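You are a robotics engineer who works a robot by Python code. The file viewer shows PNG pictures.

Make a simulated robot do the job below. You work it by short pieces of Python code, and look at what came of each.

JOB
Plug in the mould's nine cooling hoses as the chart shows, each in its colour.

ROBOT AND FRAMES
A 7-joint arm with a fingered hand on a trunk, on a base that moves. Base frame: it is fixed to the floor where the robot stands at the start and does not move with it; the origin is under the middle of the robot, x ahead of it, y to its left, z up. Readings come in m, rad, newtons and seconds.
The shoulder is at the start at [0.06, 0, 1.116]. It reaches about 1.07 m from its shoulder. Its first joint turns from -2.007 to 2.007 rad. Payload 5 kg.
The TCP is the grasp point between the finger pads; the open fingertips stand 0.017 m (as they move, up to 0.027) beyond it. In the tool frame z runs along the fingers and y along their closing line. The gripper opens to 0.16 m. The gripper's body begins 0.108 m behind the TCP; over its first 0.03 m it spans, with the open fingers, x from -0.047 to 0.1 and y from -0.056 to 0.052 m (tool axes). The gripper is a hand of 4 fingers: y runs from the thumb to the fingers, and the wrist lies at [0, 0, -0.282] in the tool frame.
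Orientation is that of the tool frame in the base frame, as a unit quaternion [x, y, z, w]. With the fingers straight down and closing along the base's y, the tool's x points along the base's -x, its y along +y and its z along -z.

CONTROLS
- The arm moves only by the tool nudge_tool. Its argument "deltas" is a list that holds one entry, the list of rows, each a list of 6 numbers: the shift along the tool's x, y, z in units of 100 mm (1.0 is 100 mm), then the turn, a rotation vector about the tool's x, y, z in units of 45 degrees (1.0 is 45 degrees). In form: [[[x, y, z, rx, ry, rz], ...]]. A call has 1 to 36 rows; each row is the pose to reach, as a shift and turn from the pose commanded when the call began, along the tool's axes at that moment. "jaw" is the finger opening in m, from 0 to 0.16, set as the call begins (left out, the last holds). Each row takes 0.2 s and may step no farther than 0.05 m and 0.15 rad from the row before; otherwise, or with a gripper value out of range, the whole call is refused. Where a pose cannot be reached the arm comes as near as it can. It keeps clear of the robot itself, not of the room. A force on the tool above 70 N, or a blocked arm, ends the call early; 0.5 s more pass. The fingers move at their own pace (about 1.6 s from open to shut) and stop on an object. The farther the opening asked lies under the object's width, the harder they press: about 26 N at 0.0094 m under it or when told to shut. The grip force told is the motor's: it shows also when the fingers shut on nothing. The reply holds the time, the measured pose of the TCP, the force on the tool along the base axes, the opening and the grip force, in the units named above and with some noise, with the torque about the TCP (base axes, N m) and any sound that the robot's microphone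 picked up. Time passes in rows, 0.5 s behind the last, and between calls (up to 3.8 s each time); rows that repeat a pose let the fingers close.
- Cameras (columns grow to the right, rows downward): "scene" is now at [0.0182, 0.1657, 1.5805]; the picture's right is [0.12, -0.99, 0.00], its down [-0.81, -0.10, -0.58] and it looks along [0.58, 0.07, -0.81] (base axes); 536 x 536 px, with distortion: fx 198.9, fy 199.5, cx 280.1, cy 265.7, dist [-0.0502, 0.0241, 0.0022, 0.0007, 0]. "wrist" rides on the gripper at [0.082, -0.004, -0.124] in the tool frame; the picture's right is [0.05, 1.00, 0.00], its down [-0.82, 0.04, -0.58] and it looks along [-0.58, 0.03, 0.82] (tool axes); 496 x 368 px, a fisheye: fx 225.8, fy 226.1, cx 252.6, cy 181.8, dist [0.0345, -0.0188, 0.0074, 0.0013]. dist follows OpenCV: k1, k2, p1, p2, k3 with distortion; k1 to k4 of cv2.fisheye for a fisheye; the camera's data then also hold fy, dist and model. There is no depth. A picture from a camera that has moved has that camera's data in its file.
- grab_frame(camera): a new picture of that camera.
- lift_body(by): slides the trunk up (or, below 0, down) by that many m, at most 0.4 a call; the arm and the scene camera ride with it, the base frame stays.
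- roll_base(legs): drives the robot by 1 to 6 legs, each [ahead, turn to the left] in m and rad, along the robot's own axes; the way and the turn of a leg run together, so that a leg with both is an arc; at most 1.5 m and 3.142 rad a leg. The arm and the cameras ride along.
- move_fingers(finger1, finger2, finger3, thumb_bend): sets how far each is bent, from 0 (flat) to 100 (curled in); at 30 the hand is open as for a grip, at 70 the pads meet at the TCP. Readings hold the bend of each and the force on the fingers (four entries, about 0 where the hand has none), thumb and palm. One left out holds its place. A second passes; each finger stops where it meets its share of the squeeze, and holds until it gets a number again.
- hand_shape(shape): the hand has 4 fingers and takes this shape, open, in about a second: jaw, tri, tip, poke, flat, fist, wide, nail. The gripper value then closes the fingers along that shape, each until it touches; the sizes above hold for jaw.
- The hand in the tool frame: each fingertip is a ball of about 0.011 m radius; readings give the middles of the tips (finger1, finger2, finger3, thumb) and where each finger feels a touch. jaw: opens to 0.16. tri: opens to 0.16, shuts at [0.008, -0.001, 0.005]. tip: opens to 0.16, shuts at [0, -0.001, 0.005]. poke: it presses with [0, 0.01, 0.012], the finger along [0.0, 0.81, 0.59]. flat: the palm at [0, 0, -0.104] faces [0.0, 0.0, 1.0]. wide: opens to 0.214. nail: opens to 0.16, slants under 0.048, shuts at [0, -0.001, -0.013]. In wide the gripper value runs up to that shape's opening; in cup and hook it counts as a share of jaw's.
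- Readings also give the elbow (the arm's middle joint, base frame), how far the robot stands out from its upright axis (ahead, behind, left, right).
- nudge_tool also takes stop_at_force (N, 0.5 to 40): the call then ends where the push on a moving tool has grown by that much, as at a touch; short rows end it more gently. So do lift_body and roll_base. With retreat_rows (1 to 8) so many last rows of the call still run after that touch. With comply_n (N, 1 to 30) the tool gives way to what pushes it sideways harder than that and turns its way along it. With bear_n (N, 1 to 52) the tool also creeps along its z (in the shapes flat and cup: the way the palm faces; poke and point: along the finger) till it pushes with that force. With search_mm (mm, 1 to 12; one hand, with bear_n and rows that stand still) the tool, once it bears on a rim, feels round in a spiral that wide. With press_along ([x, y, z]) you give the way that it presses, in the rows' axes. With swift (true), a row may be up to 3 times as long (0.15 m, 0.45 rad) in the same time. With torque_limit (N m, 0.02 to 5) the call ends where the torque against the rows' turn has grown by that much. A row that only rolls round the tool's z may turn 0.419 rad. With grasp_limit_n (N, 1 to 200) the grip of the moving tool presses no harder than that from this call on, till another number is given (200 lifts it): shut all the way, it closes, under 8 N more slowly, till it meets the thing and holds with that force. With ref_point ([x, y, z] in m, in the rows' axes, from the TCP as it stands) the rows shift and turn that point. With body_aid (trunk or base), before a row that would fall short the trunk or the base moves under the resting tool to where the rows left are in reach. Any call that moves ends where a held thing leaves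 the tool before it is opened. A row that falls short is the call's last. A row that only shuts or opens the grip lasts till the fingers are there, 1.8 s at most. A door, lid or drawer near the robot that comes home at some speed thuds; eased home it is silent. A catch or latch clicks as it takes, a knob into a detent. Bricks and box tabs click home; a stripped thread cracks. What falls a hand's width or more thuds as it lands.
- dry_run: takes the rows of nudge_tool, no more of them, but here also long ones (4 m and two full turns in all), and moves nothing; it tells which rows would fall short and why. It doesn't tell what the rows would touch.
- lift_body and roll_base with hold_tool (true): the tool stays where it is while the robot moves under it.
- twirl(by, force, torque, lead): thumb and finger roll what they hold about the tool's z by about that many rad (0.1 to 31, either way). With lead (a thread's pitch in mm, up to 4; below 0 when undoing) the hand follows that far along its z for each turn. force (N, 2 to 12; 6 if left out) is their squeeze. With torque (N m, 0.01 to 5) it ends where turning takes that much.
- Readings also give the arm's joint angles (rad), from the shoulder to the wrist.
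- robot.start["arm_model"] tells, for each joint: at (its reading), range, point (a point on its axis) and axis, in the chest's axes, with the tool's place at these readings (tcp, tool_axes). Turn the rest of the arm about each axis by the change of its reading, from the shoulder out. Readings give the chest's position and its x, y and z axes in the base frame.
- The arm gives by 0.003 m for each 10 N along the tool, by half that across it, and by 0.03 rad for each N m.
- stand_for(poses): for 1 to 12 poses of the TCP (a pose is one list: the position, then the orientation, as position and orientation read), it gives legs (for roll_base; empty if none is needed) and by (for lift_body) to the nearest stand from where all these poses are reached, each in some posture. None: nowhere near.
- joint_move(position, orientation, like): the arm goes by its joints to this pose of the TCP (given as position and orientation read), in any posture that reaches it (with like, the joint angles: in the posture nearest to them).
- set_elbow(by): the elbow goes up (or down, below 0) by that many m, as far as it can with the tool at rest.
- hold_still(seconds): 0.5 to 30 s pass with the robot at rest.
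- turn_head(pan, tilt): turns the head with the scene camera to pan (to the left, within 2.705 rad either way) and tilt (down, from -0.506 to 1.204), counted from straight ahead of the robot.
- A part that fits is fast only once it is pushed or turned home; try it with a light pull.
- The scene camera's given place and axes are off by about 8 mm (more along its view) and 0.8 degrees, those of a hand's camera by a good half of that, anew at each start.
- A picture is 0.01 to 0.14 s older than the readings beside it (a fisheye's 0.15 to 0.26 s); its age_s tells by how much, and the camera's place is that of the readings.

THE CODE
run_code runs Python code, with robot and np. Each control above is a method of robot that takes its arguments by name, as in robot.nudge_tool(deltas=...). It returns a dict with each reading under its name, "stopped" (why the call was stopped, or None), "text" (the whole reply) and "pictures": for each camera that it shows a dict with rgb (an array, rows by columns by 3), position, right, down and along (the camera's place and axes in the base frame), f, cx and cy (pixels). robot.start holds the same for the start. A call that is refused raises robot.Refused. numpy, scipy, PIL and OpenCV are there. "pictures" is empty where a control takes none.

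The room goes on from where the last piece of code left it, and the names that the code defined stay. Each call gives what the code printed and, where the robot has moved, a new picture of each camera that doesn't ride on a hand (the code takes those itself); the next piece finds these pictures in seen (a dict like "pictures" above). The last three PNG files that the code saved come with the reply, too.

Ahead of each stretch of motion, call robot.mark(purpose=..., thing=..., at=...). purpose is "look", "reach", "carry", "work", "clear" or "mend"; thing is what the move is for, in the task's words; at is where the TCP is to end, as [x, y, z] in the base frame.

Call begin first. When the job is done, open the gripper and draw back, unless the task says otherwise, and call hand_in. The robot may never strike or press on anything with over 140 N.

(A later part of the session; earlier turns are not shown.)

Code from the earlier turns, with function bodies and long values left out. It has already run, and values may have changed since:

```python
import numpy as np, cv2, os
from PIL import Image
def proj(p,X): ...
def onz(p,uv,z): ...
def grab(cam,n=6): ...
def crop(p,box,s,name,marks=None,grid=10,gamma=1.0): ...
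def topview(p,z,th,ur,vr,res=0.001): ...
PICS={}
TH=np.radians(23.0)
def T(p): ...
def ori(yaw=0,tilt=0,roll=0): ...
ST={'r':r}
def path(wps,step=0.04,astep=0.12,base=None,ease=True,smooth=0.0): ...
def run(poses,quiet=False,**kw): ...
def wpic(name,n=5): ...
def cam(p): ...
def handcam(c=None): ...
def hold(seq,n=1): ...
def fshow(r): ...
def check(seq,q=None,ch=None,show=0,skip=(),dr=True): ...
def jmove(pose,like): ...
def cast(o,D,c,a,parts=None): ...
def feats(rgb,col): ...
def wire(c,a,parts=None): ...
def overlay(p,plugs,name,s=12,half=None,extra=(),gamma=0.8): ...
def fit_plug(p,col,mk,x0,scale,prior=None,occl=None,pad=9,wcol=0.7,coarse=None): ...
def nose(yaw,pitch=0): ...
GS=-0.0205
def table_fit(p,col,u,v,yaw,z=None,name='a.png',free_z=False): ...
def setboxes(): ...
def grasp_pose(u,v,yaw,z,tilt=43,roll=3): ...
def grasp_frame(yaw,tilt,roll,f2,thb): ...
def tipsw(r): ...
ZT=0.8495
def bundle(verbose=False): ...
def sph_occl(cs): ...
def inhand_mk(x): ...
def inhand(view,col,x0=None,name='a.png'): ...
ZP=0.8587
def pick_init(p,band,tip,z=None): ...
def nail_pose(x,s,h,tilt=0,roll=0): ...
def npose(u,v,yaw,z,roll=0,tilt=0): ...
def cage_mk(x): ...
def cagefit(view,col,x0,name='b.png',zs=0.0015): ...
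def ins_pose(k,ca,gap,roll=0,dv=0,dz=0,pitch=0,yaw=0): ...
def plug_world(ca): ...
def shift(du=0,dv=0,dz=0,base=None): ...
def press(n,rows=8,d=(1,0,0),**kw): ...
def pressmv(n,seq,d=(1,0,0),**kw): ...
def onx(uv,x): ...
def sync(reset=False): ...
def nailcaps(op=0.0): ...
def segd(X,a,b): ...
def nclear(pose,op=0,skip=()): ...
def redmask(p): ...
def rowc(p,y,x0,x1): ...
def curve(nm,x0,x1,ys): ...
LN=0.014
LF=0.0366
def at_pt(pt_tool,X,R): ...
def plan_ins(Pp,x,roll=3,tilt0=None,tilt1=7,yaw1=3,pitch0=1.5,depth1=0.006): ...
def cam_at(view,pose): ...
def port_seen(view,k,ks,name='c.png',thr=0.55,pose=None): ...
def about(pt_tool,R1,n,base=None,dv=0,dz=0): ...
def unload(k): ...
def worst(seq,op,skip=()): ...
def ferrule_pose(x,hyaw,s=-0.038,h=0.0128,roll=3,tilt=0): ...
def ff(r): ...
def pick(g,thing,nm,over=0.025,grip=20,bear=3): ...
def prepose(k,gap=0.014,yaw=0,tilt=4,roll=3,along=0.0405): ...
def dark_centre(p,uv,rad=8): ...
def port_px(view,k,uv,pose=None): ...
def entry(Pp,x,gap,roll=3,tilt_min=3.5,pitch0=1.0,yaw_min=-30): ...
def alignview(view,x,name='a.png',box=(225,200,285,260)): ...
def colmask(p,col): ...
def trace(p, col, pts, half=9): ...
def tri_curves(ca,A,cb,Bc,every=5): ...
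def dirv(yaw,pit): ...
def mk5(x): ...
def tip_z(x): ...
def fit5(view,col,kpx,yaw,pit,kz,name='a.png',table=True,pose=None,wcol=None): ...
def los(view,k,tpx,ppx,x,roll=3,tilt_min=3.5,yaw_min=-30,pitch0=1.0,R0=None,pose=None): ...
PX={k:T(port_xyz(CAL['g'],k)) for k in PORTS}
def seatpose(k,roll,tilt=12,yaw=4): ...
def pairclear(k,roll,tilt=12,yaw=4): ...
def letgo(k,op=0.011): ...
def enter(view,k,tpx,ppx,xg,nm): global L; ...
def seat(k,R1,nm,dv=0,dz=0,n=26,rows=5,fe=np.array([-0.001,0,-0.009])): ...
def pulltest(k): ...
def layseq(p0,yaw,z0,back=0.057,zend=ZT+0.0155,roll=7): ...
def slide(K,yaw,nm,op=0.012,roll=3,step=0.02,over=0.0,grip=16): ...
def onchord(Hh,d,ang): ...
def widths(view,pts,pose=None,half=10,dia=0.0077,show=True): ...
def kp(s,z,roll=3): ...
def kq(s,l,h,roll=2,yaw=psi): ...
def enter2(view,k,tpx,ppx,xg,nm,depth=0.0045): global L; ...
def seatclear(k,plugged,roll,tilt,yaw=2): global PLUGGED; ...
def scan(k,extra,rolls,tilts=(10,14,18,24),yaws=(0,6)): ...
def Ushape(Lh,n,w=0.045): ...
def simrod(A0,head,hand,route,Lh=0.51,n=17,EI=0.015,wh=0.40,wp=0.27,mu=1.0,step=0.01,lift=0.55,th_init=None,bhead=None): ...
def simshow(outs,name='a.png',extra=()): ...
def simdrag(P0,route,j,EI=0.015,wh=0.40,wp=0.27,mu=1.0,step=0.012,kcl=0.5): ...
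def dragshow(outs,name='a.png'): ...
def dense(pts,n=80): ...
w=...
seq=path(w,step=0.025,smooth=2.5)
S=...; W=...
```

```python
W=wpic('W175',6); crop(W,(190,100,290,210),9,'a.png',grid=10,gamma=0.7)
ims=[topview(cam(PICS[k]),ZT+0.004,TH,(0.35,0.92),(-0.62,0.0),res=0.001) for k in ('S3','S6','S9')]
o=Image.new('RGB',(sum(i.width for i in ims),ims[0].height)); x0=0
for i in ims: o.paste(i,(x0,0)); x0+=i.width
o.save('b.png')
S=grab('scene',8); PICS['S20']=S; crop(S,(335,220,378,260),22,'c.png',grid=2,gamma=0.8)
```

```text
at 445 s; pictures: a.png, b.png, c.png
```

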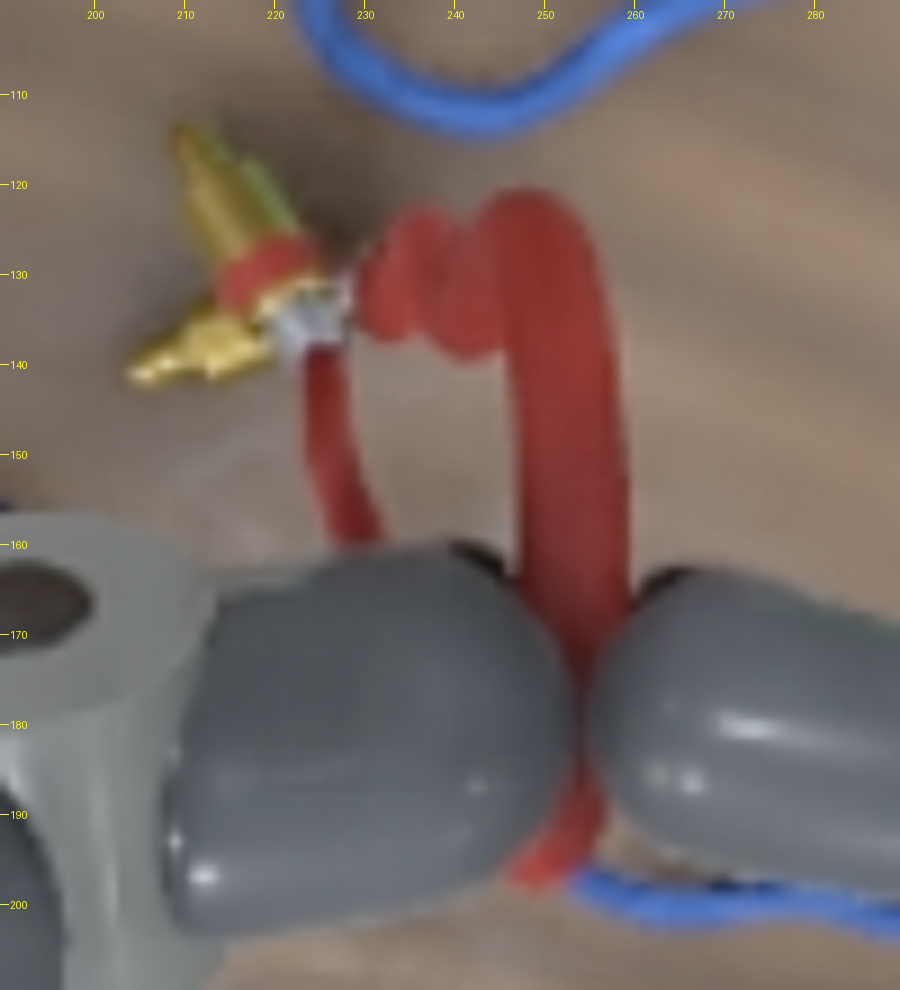

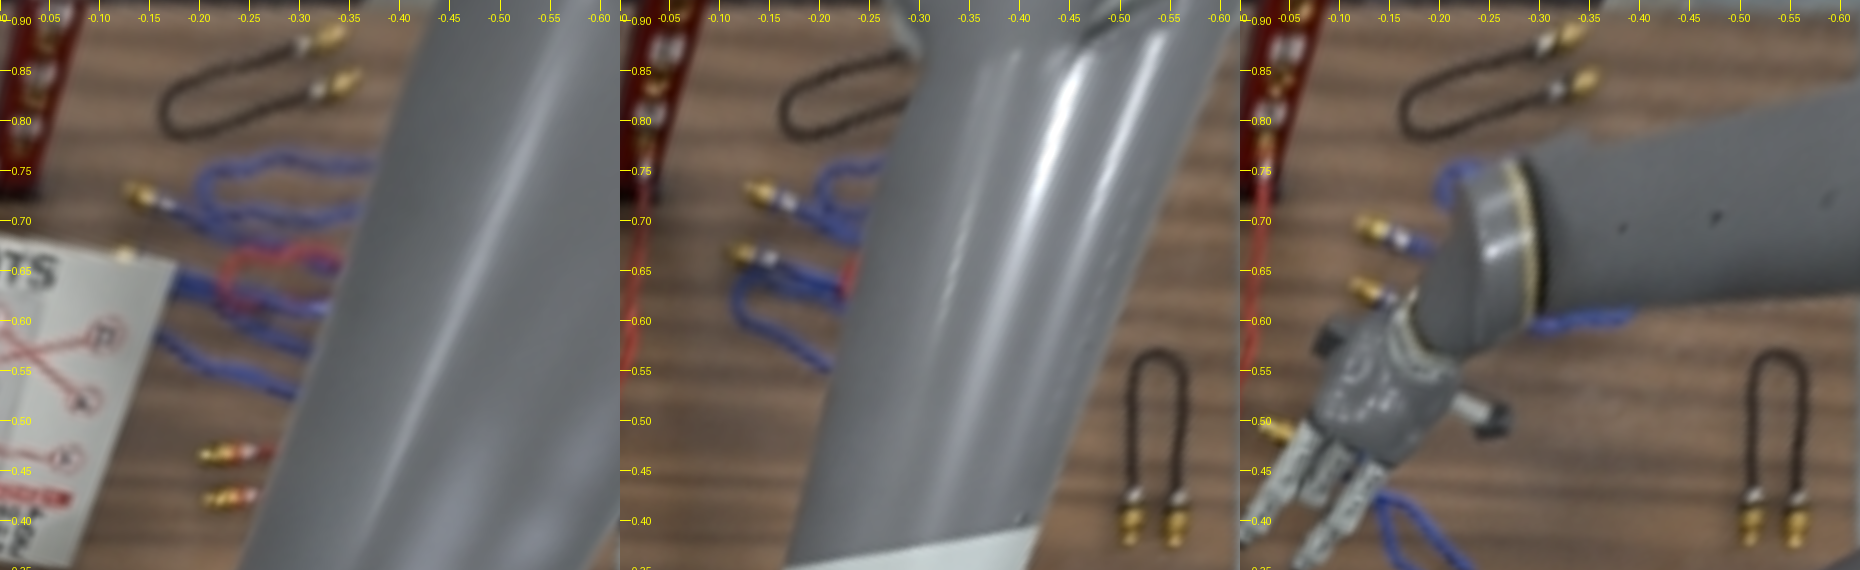

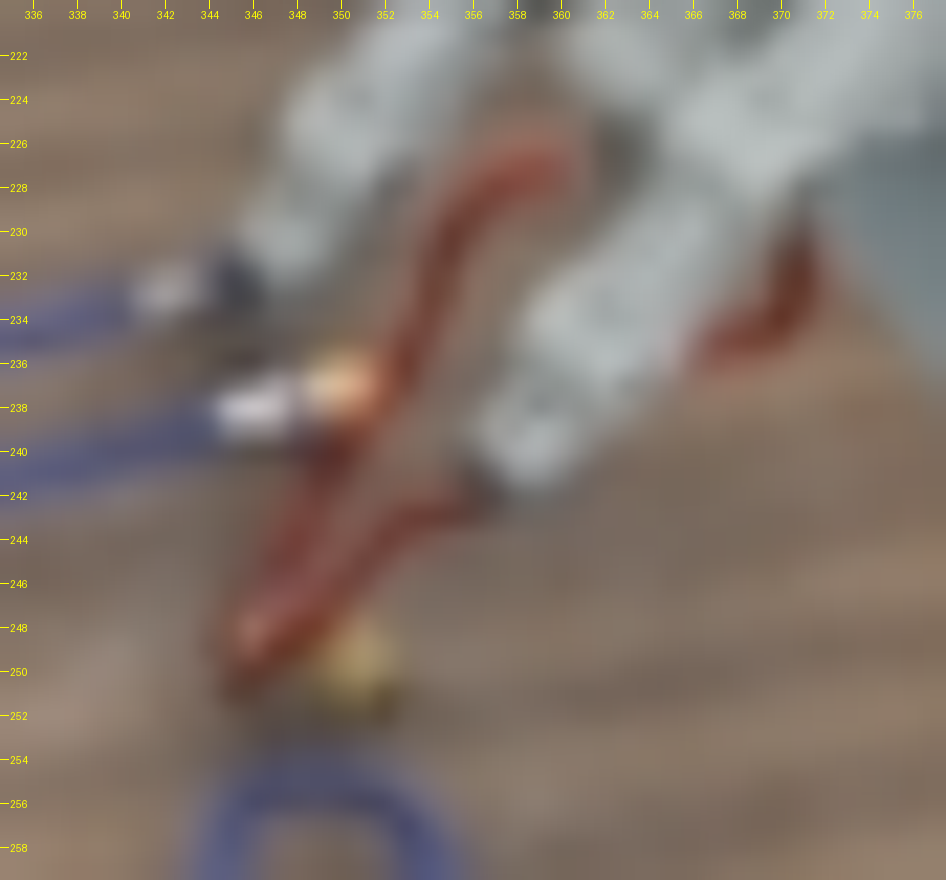

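```python
w=[npose(0.598,-0.375,20,1.130,roll=6),npose(0.605,-0.275,27,1.125,roll=6),npose(0.565,-0.185,33,1.065,roll=7),npose(0.510,-0.107,35,0.992,roll=8),npose(0.478,-0.062,35,0.922,roll=9),npose(0.465,-0.043,35,0.877,roll=9)]
seq=path(w,step=0.026,smooth=2.5)
print([min(v[0] for k,v in nclear(p,0,skip=('table',)).items()) for p in seq][-6:])
if check(seq):
    robot.mark(purpose='carry',thing='red hose, laid out near port E',at=[float(q) for q in w[-1][0]])
    r=run(seq); ff(r); print(r['bend'])
    W=wpic('W176',2); crop(W,(0,0,496,368),2.6,'a.png',grid=20,gamma=0.7)
    S=grab('scene',4); PICS['S21']=S; topview(cam(S),ZT+0.004,TH,(0.30,0.80),(-0.5,0.15),res=0.0006).save('b.png')
```

```text
[0.1329, 0.1262, 0.1221, 0.1215, 0.1092, 0.1048]
rows 22 ik err 0.000 limit margin 0.20 max dq 0.08 min clear (-0.005, 'table', 'th') row 21 end (-0.005, 'table', 'th') q [ 0.23  0.73  0.58  2.15 -0.69  0.61 -2.01] elbow [ 0.3  -0.17  1.47]
  dry: every row is in reach
t 449.6 uvz [ 0.4621 -0.0411  0.8631] F(uvz) [ 0.1 -0.9  0.2] Tq [-0.02  0.01 -0.04] gap 0.0 grip 7.3 stop None
   q [0.236, 0.735, 0.576, 2.152, -0.695, 0.602, -2.011] elbow [ 0.296 -0.175  1.473] chest z 1.208
   >> joints allow a turn about the tool's z of: [6.283, -1.222]
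   >> stops so far: 1, the hardest at 97 N
   [ 0.1477 -0.9318  0.2   ] ['finger forces: [0.0, 0.0, 0.1, 0.0, 0.0, 0.0]'] [] []
[28.0, 74.0, 28.0, 85.0]
at 450 s; pictures: scene, a.png, b.png
```

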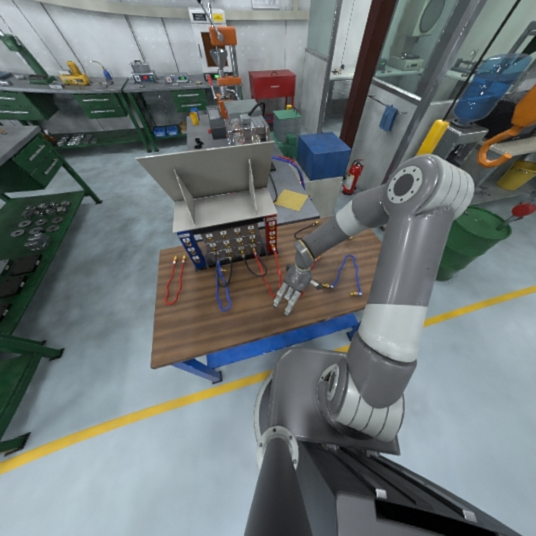

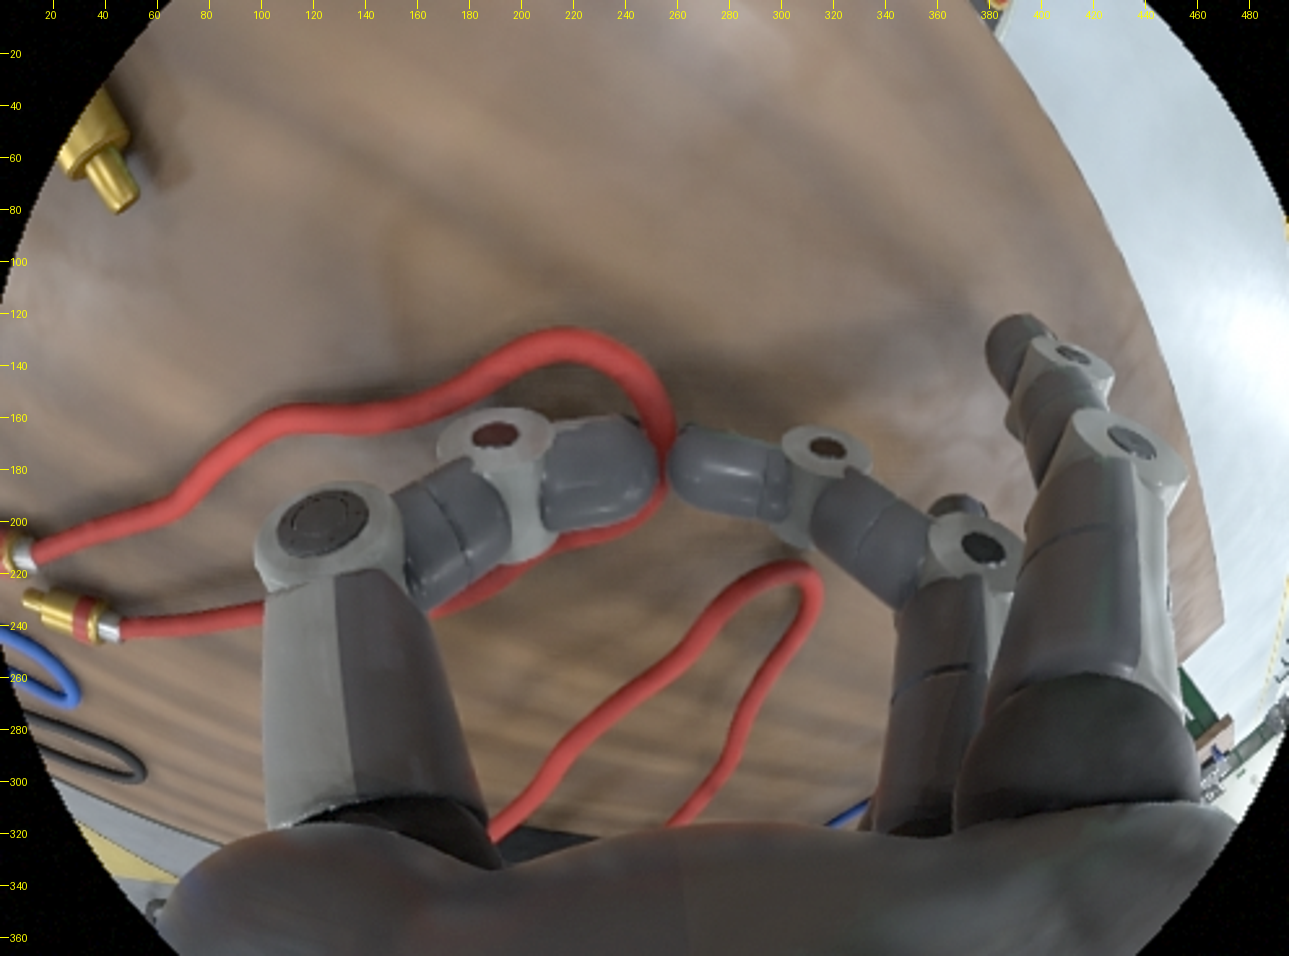

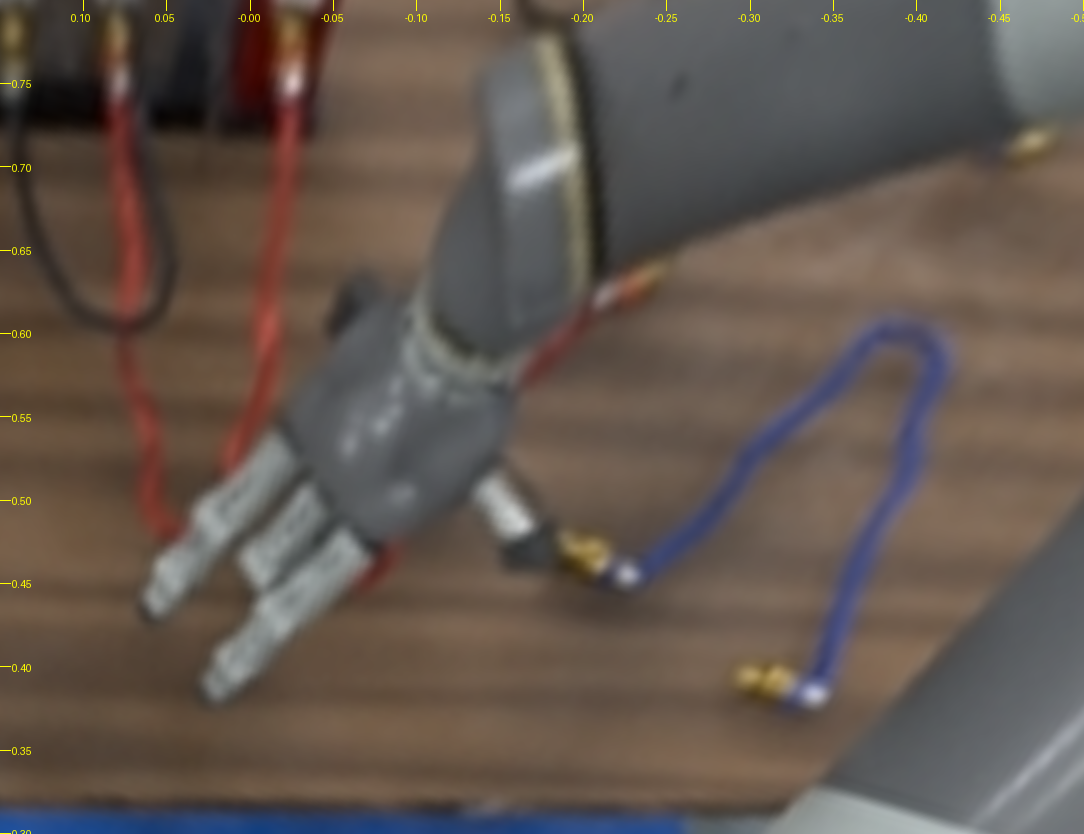

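```python
c=cam_at('W176',W['tool'])
Ka=T(onz(c,(45,241),ZP)); Ta=T(onz(c,(10,231),ZP)); Kb=T(onz(c,(13,213),ZP)); print(Ka,Ta,Kb,np.degrees(np.arctan2(*(Ta-Ka)[1::-1])))
ya=-62
hv=npose(Ka[0]-0.012,Ka[1]+0.022,ya-10,0.915,roll=4)
s0=ST['cmd']
seq=[s0]+path([shift(0.002,-0.003,0.025),hv],step=0.03,astep=0.145,smooth=2)
print([min(v[0] for k,v in nclear(p,1,skip=('table',)).items()) for p in seq])
if check(seq):
    robot.mark(purpose='reach',thing='first plug of the red hose',at=[float(q) for q in hv[0]])
    r=run(hold(seq),jaw=0.019); ff(r); print(r['bend'])
    W=wpic('W177',5); crop(W,(130,90,370,290),5,'a.png',grid=10,gamma=0.7)
```

```text
[ 0.6392 -0.1712  0.8587] [ 0.6571 -0.2188  0.8587] [ 0.6202 -0.2105  0.8587] -69.41962944250935
[0.1048, 0.1118, 0.1204, 0.118, 0.0975, 0.0755, 0.0503, 0.0239, 0.0057, -0.0049, 0.004, -0.0038, 0.0059, 0.0208, 0.0252, 0.0348]
rows 16 ik err 0.000 limit margin 0.42 max dq 0.12 min clear (-0.005, 'table', 'th') row 0 end (0.0342, 'red', 'f1') q [-0.08  0.76  0.12  1.71 -0.26  0.72 -0.68] elbow [ 0.33 -0.11  1.46]
  dry: every row is in reach
t 454.4 uvz [ 0.6285 -0.1479  0.9009] F(uvz) [0.1 0.6 1. ] Tq [ 0.05 -0.    0.  ] gap 0.0193 grip 0.1 stop None
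   q [-0.07, 0.756, 0.129, 1.716, -0.264, 0.716, -0.679] elbow [ 0.332 -0.117  1.462] chest z 1.2079
   >> joints allow a turn about the tool's z of: [4.887, -2.793]
   >> stops so far: 1, the hardest at 97 N
   [0.1424 0.5914 1.    ] ['finger forces: [0.0, 0.0, 0.0, 0.0, 0.0, 0.0]'] [] []
[1.0, 70.0, 1.0, 55.0]
at 454 s; pictures: scene, a.png
```

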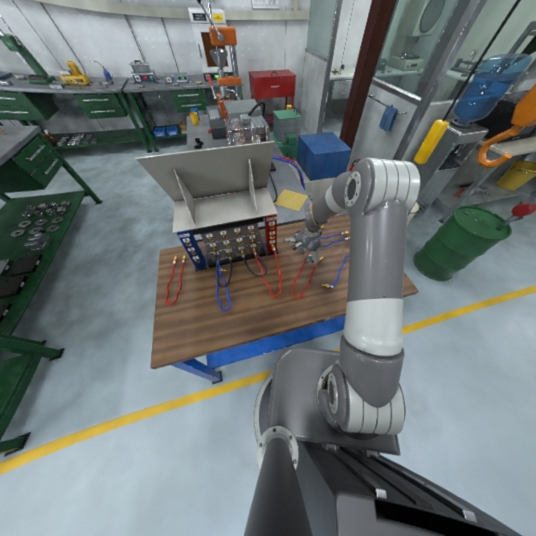

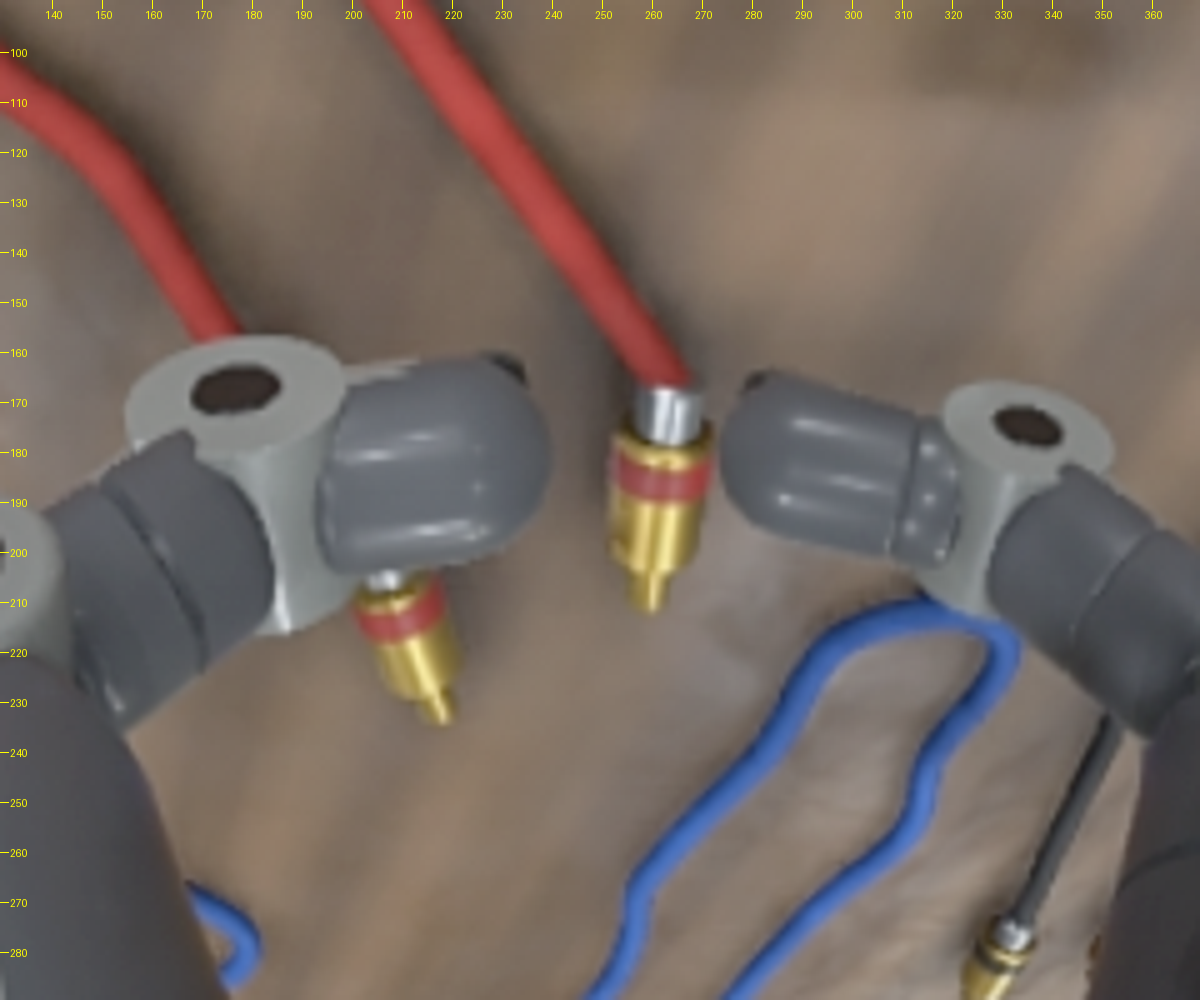

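```python
c=cam_at('W177',W['tool']); c['rgb']=W['rgb']
xa=table_fit(c,'red',*pick_init(c,(262,184.5),(259,209)))
xb=table_fit(c,'red',*pick_init(c,(209,212),(218,232)),name='b.png')
def kink_of(x): 
    a=np.radians(x[2]); return np.array(x[:2])+(-LF-GS)*np.array([np.cos(a),np.sin(a)])
print(GS,kink_of(xa),kink_of(xb))
g=ferrule_pose(xa,xa[2]+4,s=-0.0372,h=0.0122,roll=5); print(nclear(g,1))
t=np.array(W['tips'])@g[1].T+g[0]; print([T(q).round(3) for q in t])
for px in [(130,100),(150,118),(165,145),(173,157)]: print(T(onz(c,px,ZT+0.0035)).round(3))
```

```text
plug [  0.6513  -0.1807 -70.2176] cost 109.6
plug [  0.6141  -0.2274 -60.7568] cost 112.3
-0.0205 [ 0.6459 -0.1655] [ 0.6062 -0.2133]
{'table': (-0.0006, 'th0'), 'red': (0.0398, 'f10'), 'plugF': (0.0659, 'f11'), 'hoseF': (0.0726, 'cam0')}
[array([ 0.747, -0.087,  0.874]), array([ 0.665, -0.157,  0.862]), array([ 0.772, -0.142,  0.874]), array([ 0.626, -0.173,  0.861])]
[ 0.524 -0.142  0.853]
[ 0.544 -0.153  0.853]
[ 0.561 -0.174  0.853]
[ 0.57  -0.183  0.853]
at 454 s; pictures: a.png, b.png
```

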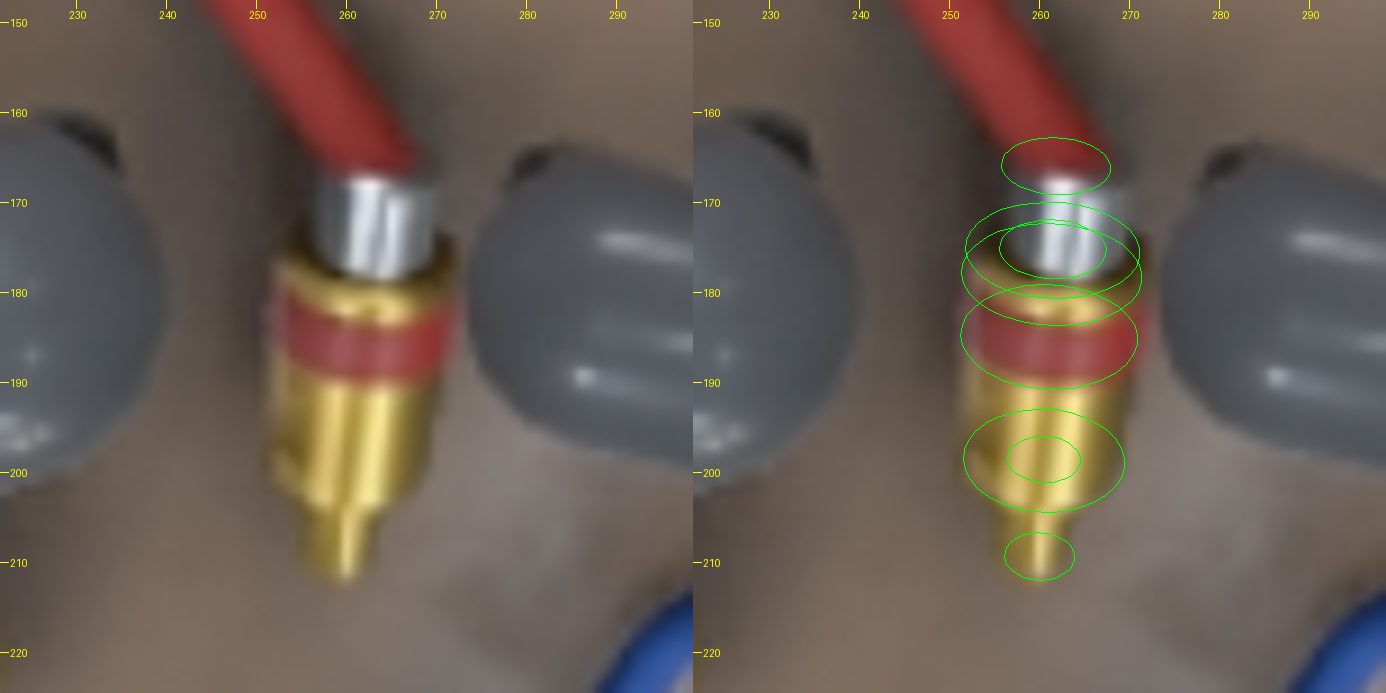

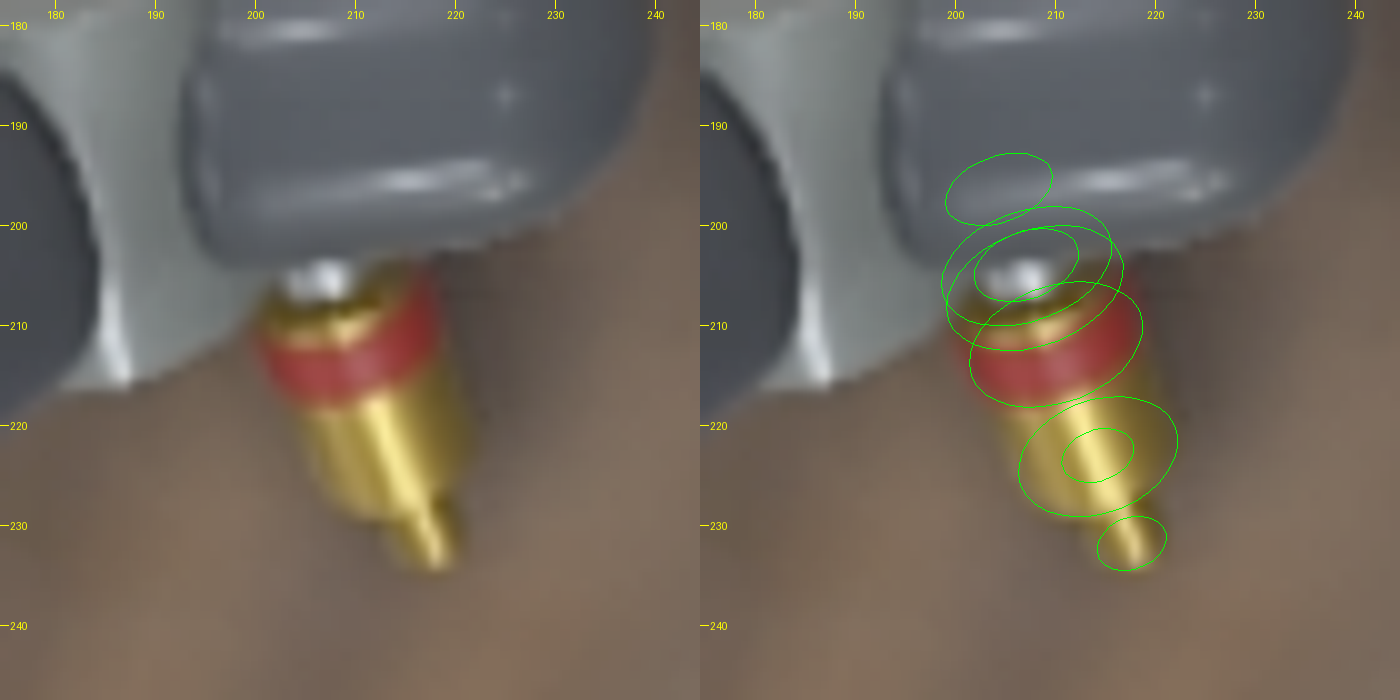

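```python
g=ferrule_pose(xa,-67,s=-0.0372,h=0.0125,roll=5,tilt=11); print(nclear(g,1))
up=shift(0,0,0.018,base=g)
r=run(hold(path([up,g],step=0.02,astep=0.09)),); ff(r)
W=wpic('W178',3); x=fit5('W178','red',(255,178),xa[2],0,ZP,table=True,name='b.png'); crop(W,(190,130,320,250),7,'a.png',grid=10,gamma=0.7)
```

```text
{'table': (-0.0003, 'th0'), 'red': (0.0412, 'f10'), 'hoseF': (0.047, 'cam0'), 'plugF': (0.0657, 'f11')}
t 456.1 uvz [ 0.6478 -0.1663  0.8496] F(uvz) [-0.8 -0.9  5.7] Tq [-0.04  0.16 -0.03] gap 0.0201 grip 0.0 stop None
   q [-0.239, 0.845, -0.031, 1.733, -0.347, 0.461, -0.489] elbow [ 0.369 -0.073  1.436] chest z 1.208
   >> touch: [-, -, -, [0.0078, -0.0221, -0.003]]
   >> joints allow a turn about the tool's z of: [4.712, -2.967]
   >> stops so far: 1, the hardest at 97 N
   [-0.8371 -0.9483  5.7   ] ['finger forces: [0.1, 0.0, 0.0, 0.0, 6.1, 0.1]'] ['touch: [-, -, -, [0.0078, -0.0221, -0.003]]'] []
kink [ 0.6462 -0.1639  0.8602] yaw -70.9 pitch -1.9 cost 191 tipz 0.8503 in tool [ 0.0009  0.0004 -0.0109] axis [-0.97 -0.07  0.22]
at 456 s; pictures: scene, b.png, a.png
```

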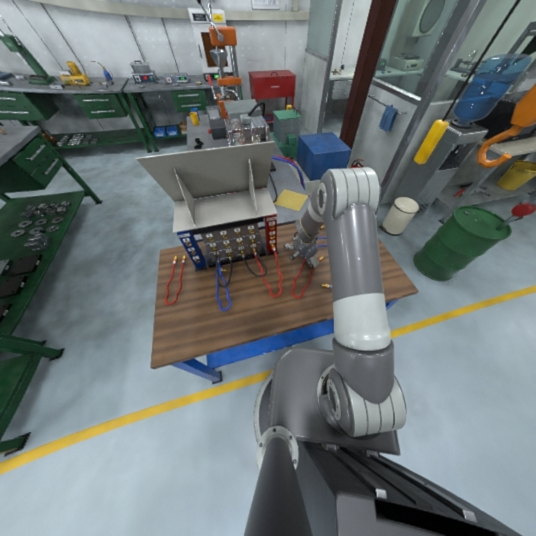

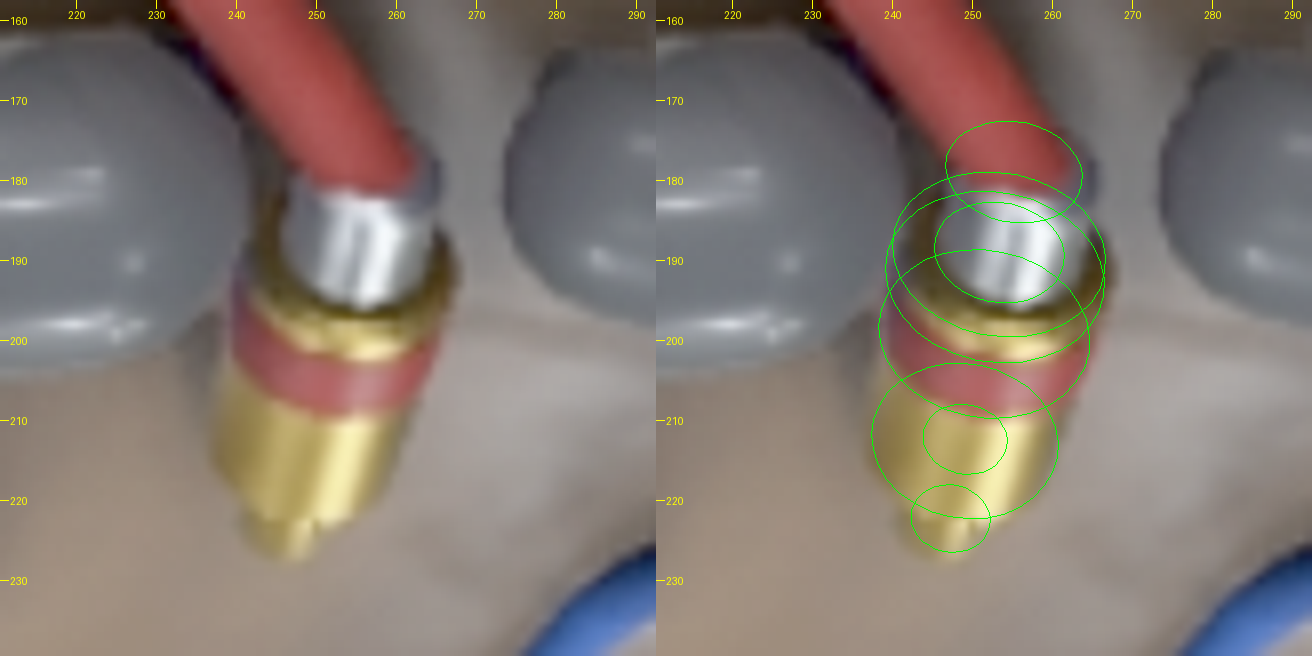

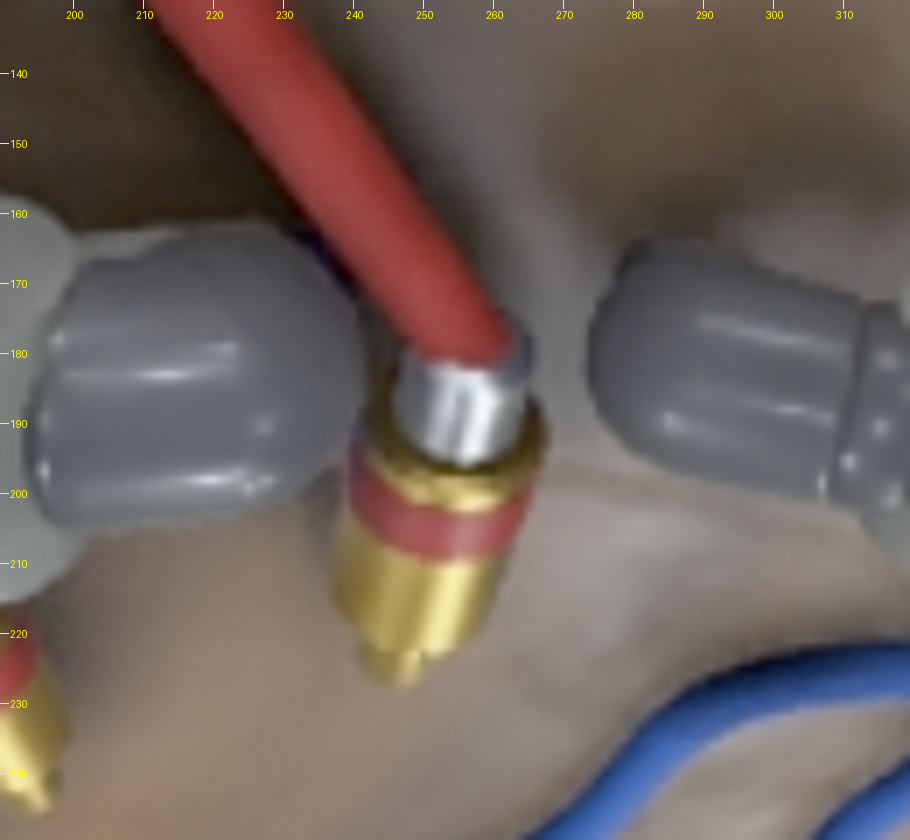

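```python
g=shift(0,0,0.0008)
r=run([g,g,g],jaw=0.0,grasp_limit_n=18); ff(r)
def pre_for(k,gap,yaw,tilt,roll,pitch_rel,yaw_rel=0,dv=-0.002):
    x=[-0.0015,-0.008,0.0375,pitch_rel,yaw_rel]; c_,a_=cage_mk(x); R=ori(yaw,tilt,roll)
    return at_pt(c_+LN*a_,PX[k]+np.array([-gap,dv,0]),R)
def minclear(seq,op=0,skip=('table',)):
    o=[min(((v[0],k,v[1]) for k,v in nclear(p,op,skip=skip).items())) for p in seq]; i=int(np.argmin([q[0] for q in o])); print('min clear',o[i],'row',i,'end',o[-1]); return o[i][0]
pre=pre_for('E',0.02,0,12,16,11)
w=[npose(0.644,-0.163,-62,0.89,roll=6,tilt=11),npose(0.628,-0.145,-25,0.945,roll=11,tilt=12),npose(0.635,-0.07,-4,0.978,roll=16,tilt=12),pre]
s0=ST['cmd']; seq=[s0]+path(w,step=0.022,astep=0.14,smooth=2.5)
m=minclear(seq)
if m>0.004 and r['finger_gap']>0.002 and check(seq):
    robot.mark(purpose='carry',thing='red hose, first plug, to port E',at=[float(q) for q in pre[0]])
    r=run(seq,grasp_limit_n=12); ff(r)
    W=wpic('W179',3)
    crop(W,(200,160,310,280),9,'a.png',grid=5,gamma=0.6)
```

```text
t 458.2 uvz [ 0.6476 -0.1648  0.8492] F(uvz) [-0.7 -0.6  2.4] Tq [-0.01  0.02  0.  ] gap 0.0063 grip 7.9 stop None
   q [-0.241, 0.845, -0.03, 1.735, -0.346, 0.457, -0.487] elbow [ 0.369 -0.073  1.436] chest z 1.2079
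   >> touch: [-, [-0.0035, 0.0085, -0.0105], -, [-0.0008, -0.0041, -0.0092]]
   >> joints allow a turn about the tool's z of: [4.712, -2.967]
   >> stops so far: 1, the hardest at 97 N
   [ 0.4238 -1.049   0.7   ] ['finger forces: [0.1, 5.4, 0.0, 0.1, 7.5, 0.0]'] ['touch: [-, [-0.0035, 0.0085, -0.0105], -, [-0.0008, -0.0041, -0.0092]]'] []
min clear (0.0014, 'hose8', 'f10') row 13 end (0.0039, 'hose8', 'f10')
at 458 s; pictures: scene
```

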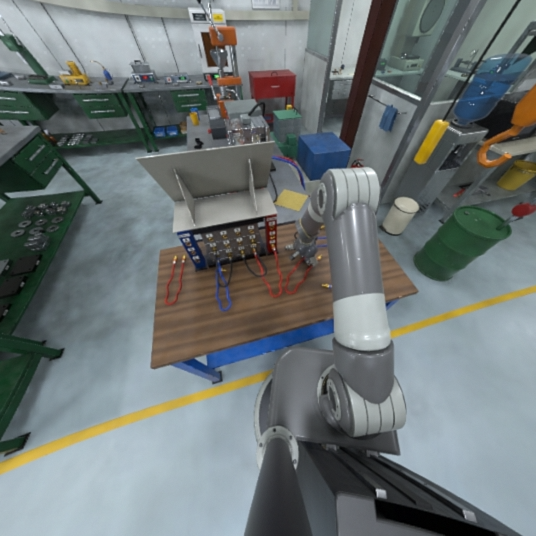

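```python
pre=pre_for('E',0.02,0,12,18,11)
w=[npose(0.644,-0.163,-62,0.89,roll=6,tilt=11),npose(0.628,-0.145,-25,0.945,roll=12,tilt=12),npose(0.635,-0.07,-4,0.980,roll=18,tilt=12),pre]
seq=path(w,step=0.022,astep=0.14,smooth=2.5)
m=minclear(seq)
if m>0.002 and check(seq):
    robot.mark(purpose='carry',thing='red hose, first plug, to port E',at=[float(q) for q in pre[0]])
    r=run(seq,grasp_limit_n=12); ff(r); print(r['bend'])
    W=wpic('W179',3)
    crop(W,(200,160,310,280),9,'a.png',grid=5,gamma=0.6)
```

```text
min clear (0.0053, 'hose8', 'f10') row 13 end (0.0069, 'hose8', 'f10')
rows 15 ik err 0.000 limit margin 0.68 max dq 0.15 min clear (-0.0105, 'table', 'th') row 0 end (0.0362, 'red', 'f3') q [ 0.29  0.78  0.74  1.77 -0.47  0.67 -1.63] elbow [ 0.3  -0.19  1.46]
  dry: every row is in reach
t 462.5 uvz [ 0.6619 -0.0079  0.966 ] F(uvz) [ 0.1  0.5 -1.9] Tq [ 0.02 -0.03  0.01] gap 0.0037 grip 12.6 stop None
   q [0.293, 0.787, 0.752, 1.784, -0.48, 0.663, -1.618] elbow [ 0.3  -0.19  1.46] chest z 1.2079
   >> touch: [-, [-0.0051, 0.0081, -0.0093], -, [-0.0036, -0.0013, -0.0089]]
   >> joints allow a turn about the tool's z of: [6.109, -1.745]
   >> stops so far: 1, the hardest at 97 N
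   [ 0.1033  0.4993 -1.9   ] ['finger forces: [0.0, 4.4, 0.0, 0.0, 5.7, 0.0]'] ['touch: [-, [-0.0051, 0.0081, -0.0093], -, [-0.0036, -0.0013, -0.0089]]'] []
[27.0, 72.0, 15.0, 85.0]
at 463 s; pictures: scene, a.png
```

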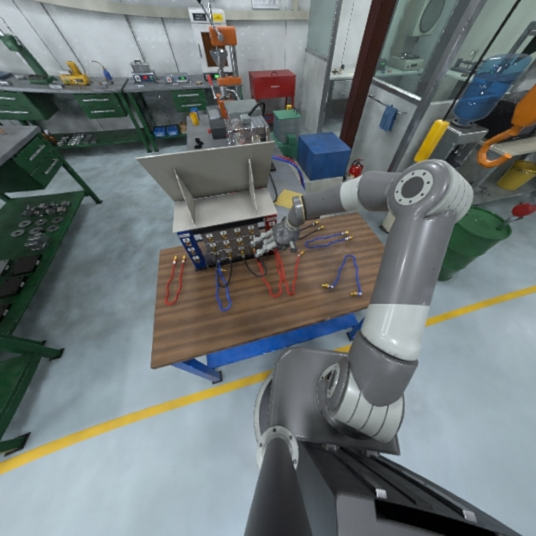

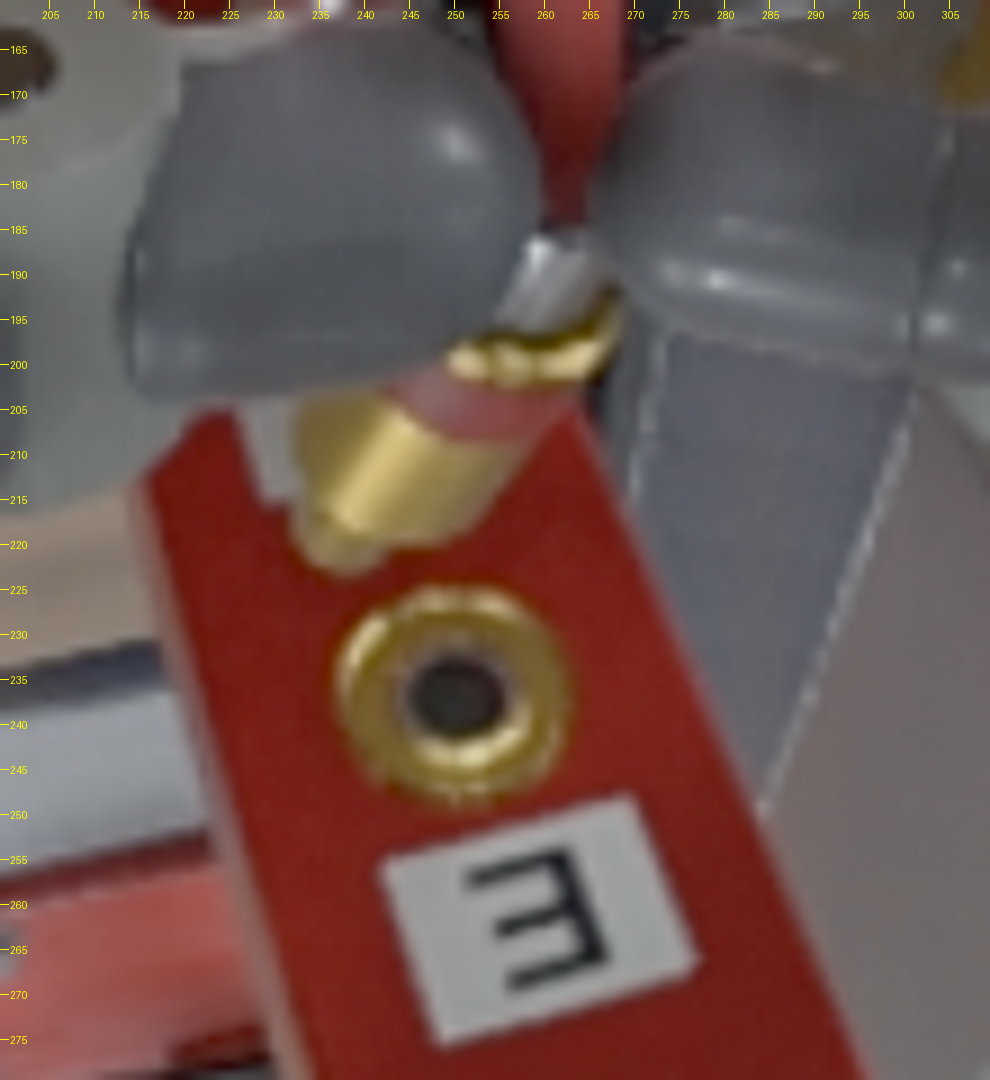

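```python
xg=cagefit('W179','red',[0.004,-0.008,0.040,12,-24],zs=0.002)
c_,a_=cage_mk(xg); print('tip px',proj(handcam(),(c_+LN*a_)[None]),'kink',c_-LF*a_)
print(ST['r']['fingertips'])
P_,R0_=entry(PX['E'],xg,0.005,roll=18,tilt_min=8)
print(nclear((P_,R0_),0))
```

```text
cage: y 0.0060 z -0.0089 along 0.0390 pitch 15.6 yaw -18.7 cost 328
tip px [[237.6879 217.8833]] kink [-0.0022  0.0052 -0.0083]
[[0.0299, 0.0935, 0.0035], [0.0004, 0.0155, -0.0125], [-0.0298, 0.108, -0.0013], [0.0003, -0.0107, -0.014]]
entry yaw 20.1 tilt 23.0; plug yaw -0.0 pitch 1.0
{'hose8': (-0.0002, 'f10'), 'plug8': (0.0293, 'f30'), 'red': (0.0395, 'th1'), 'foot': (0.0438, 'body0')}
at 463 s; pictures: b.png
```

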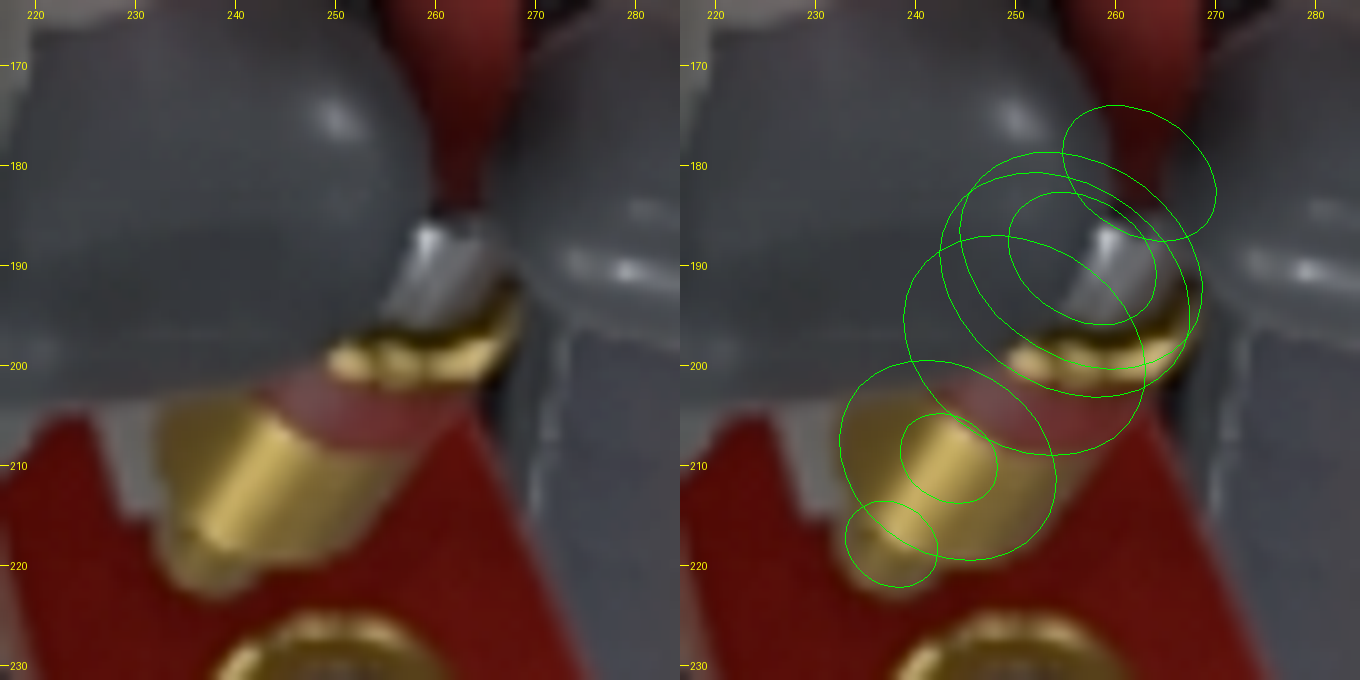

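```python
L=los('W179','E',(237.8,218.5),(250.2,237.2),xg,roll=17,tilt_min=8)
g=L['at'](-0.007); print(nclear(L['at'](0.0006,0.0065),0))
seq=path([g],step=0.01,astep=0.1); minclear(seq)
robot.mark(purpose='work',thing='red plug into port E',at=[float(q) for q in L['at'](0.0006,0.014)[0]])
r=run(hold(seq)); ff(r)
W=wpic('W180',3); crop(W,(210,175,275,245),14,'a.png',grid=2,gamma=0.6)
```

```text
entry yaw 20.0 tilt 22.6; plug yaw 0.0 pitch 1.0
port [ 0.7318 -0.0132  0.9771] tip now [ 0.7105 -0.0218  0.969 ] ray [ 0.84  0.39 -0.38]
{'hose8': (0.0008, 'f10'), 'plug8': (0.0225, 'f30'), 'red': (0.0292, 'th1'), 'foot': (0.0323, 'body0')}
min clear (0.0033, 'hose8', 'f10') row 2 end (0.0056, 'hose8', 'f10')
t 464.6 uvz [ 0.674  -0.0184  0.9686] F(uvz) [-0.4 -0.3 -0.4] Tq [-0.02 -0.01 -0.02] gap 0.0037 grip 11.8 stop None
   q [0.443, 0.887, 0.894, 1.778, -0.543, 0.623, -1.946] elbow [ 0.288 -0.238  1.433] chest z 1.208
   >> touch: [-, [-0.0042, 0.0083, -0.0091], -, [-0.0032, -0.0025, -0.0089]]
   >> joints allow a turn about the tool's z of: [6.283, -1.396]
   >> stops so far: 1, the hardest at 97 N
   [-0.4324 -0.251  -0.4   ] ['finger forces: [0.1, 4.3, 0.0, 0.0, 6.0, 0.1]'] ['touch: [-, [-0.0042, 0.0083, -0.0091], -, [-0.0032, -0.0025, -0.0089]]'] []
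at 465 s; pictures: scene, a.png
```

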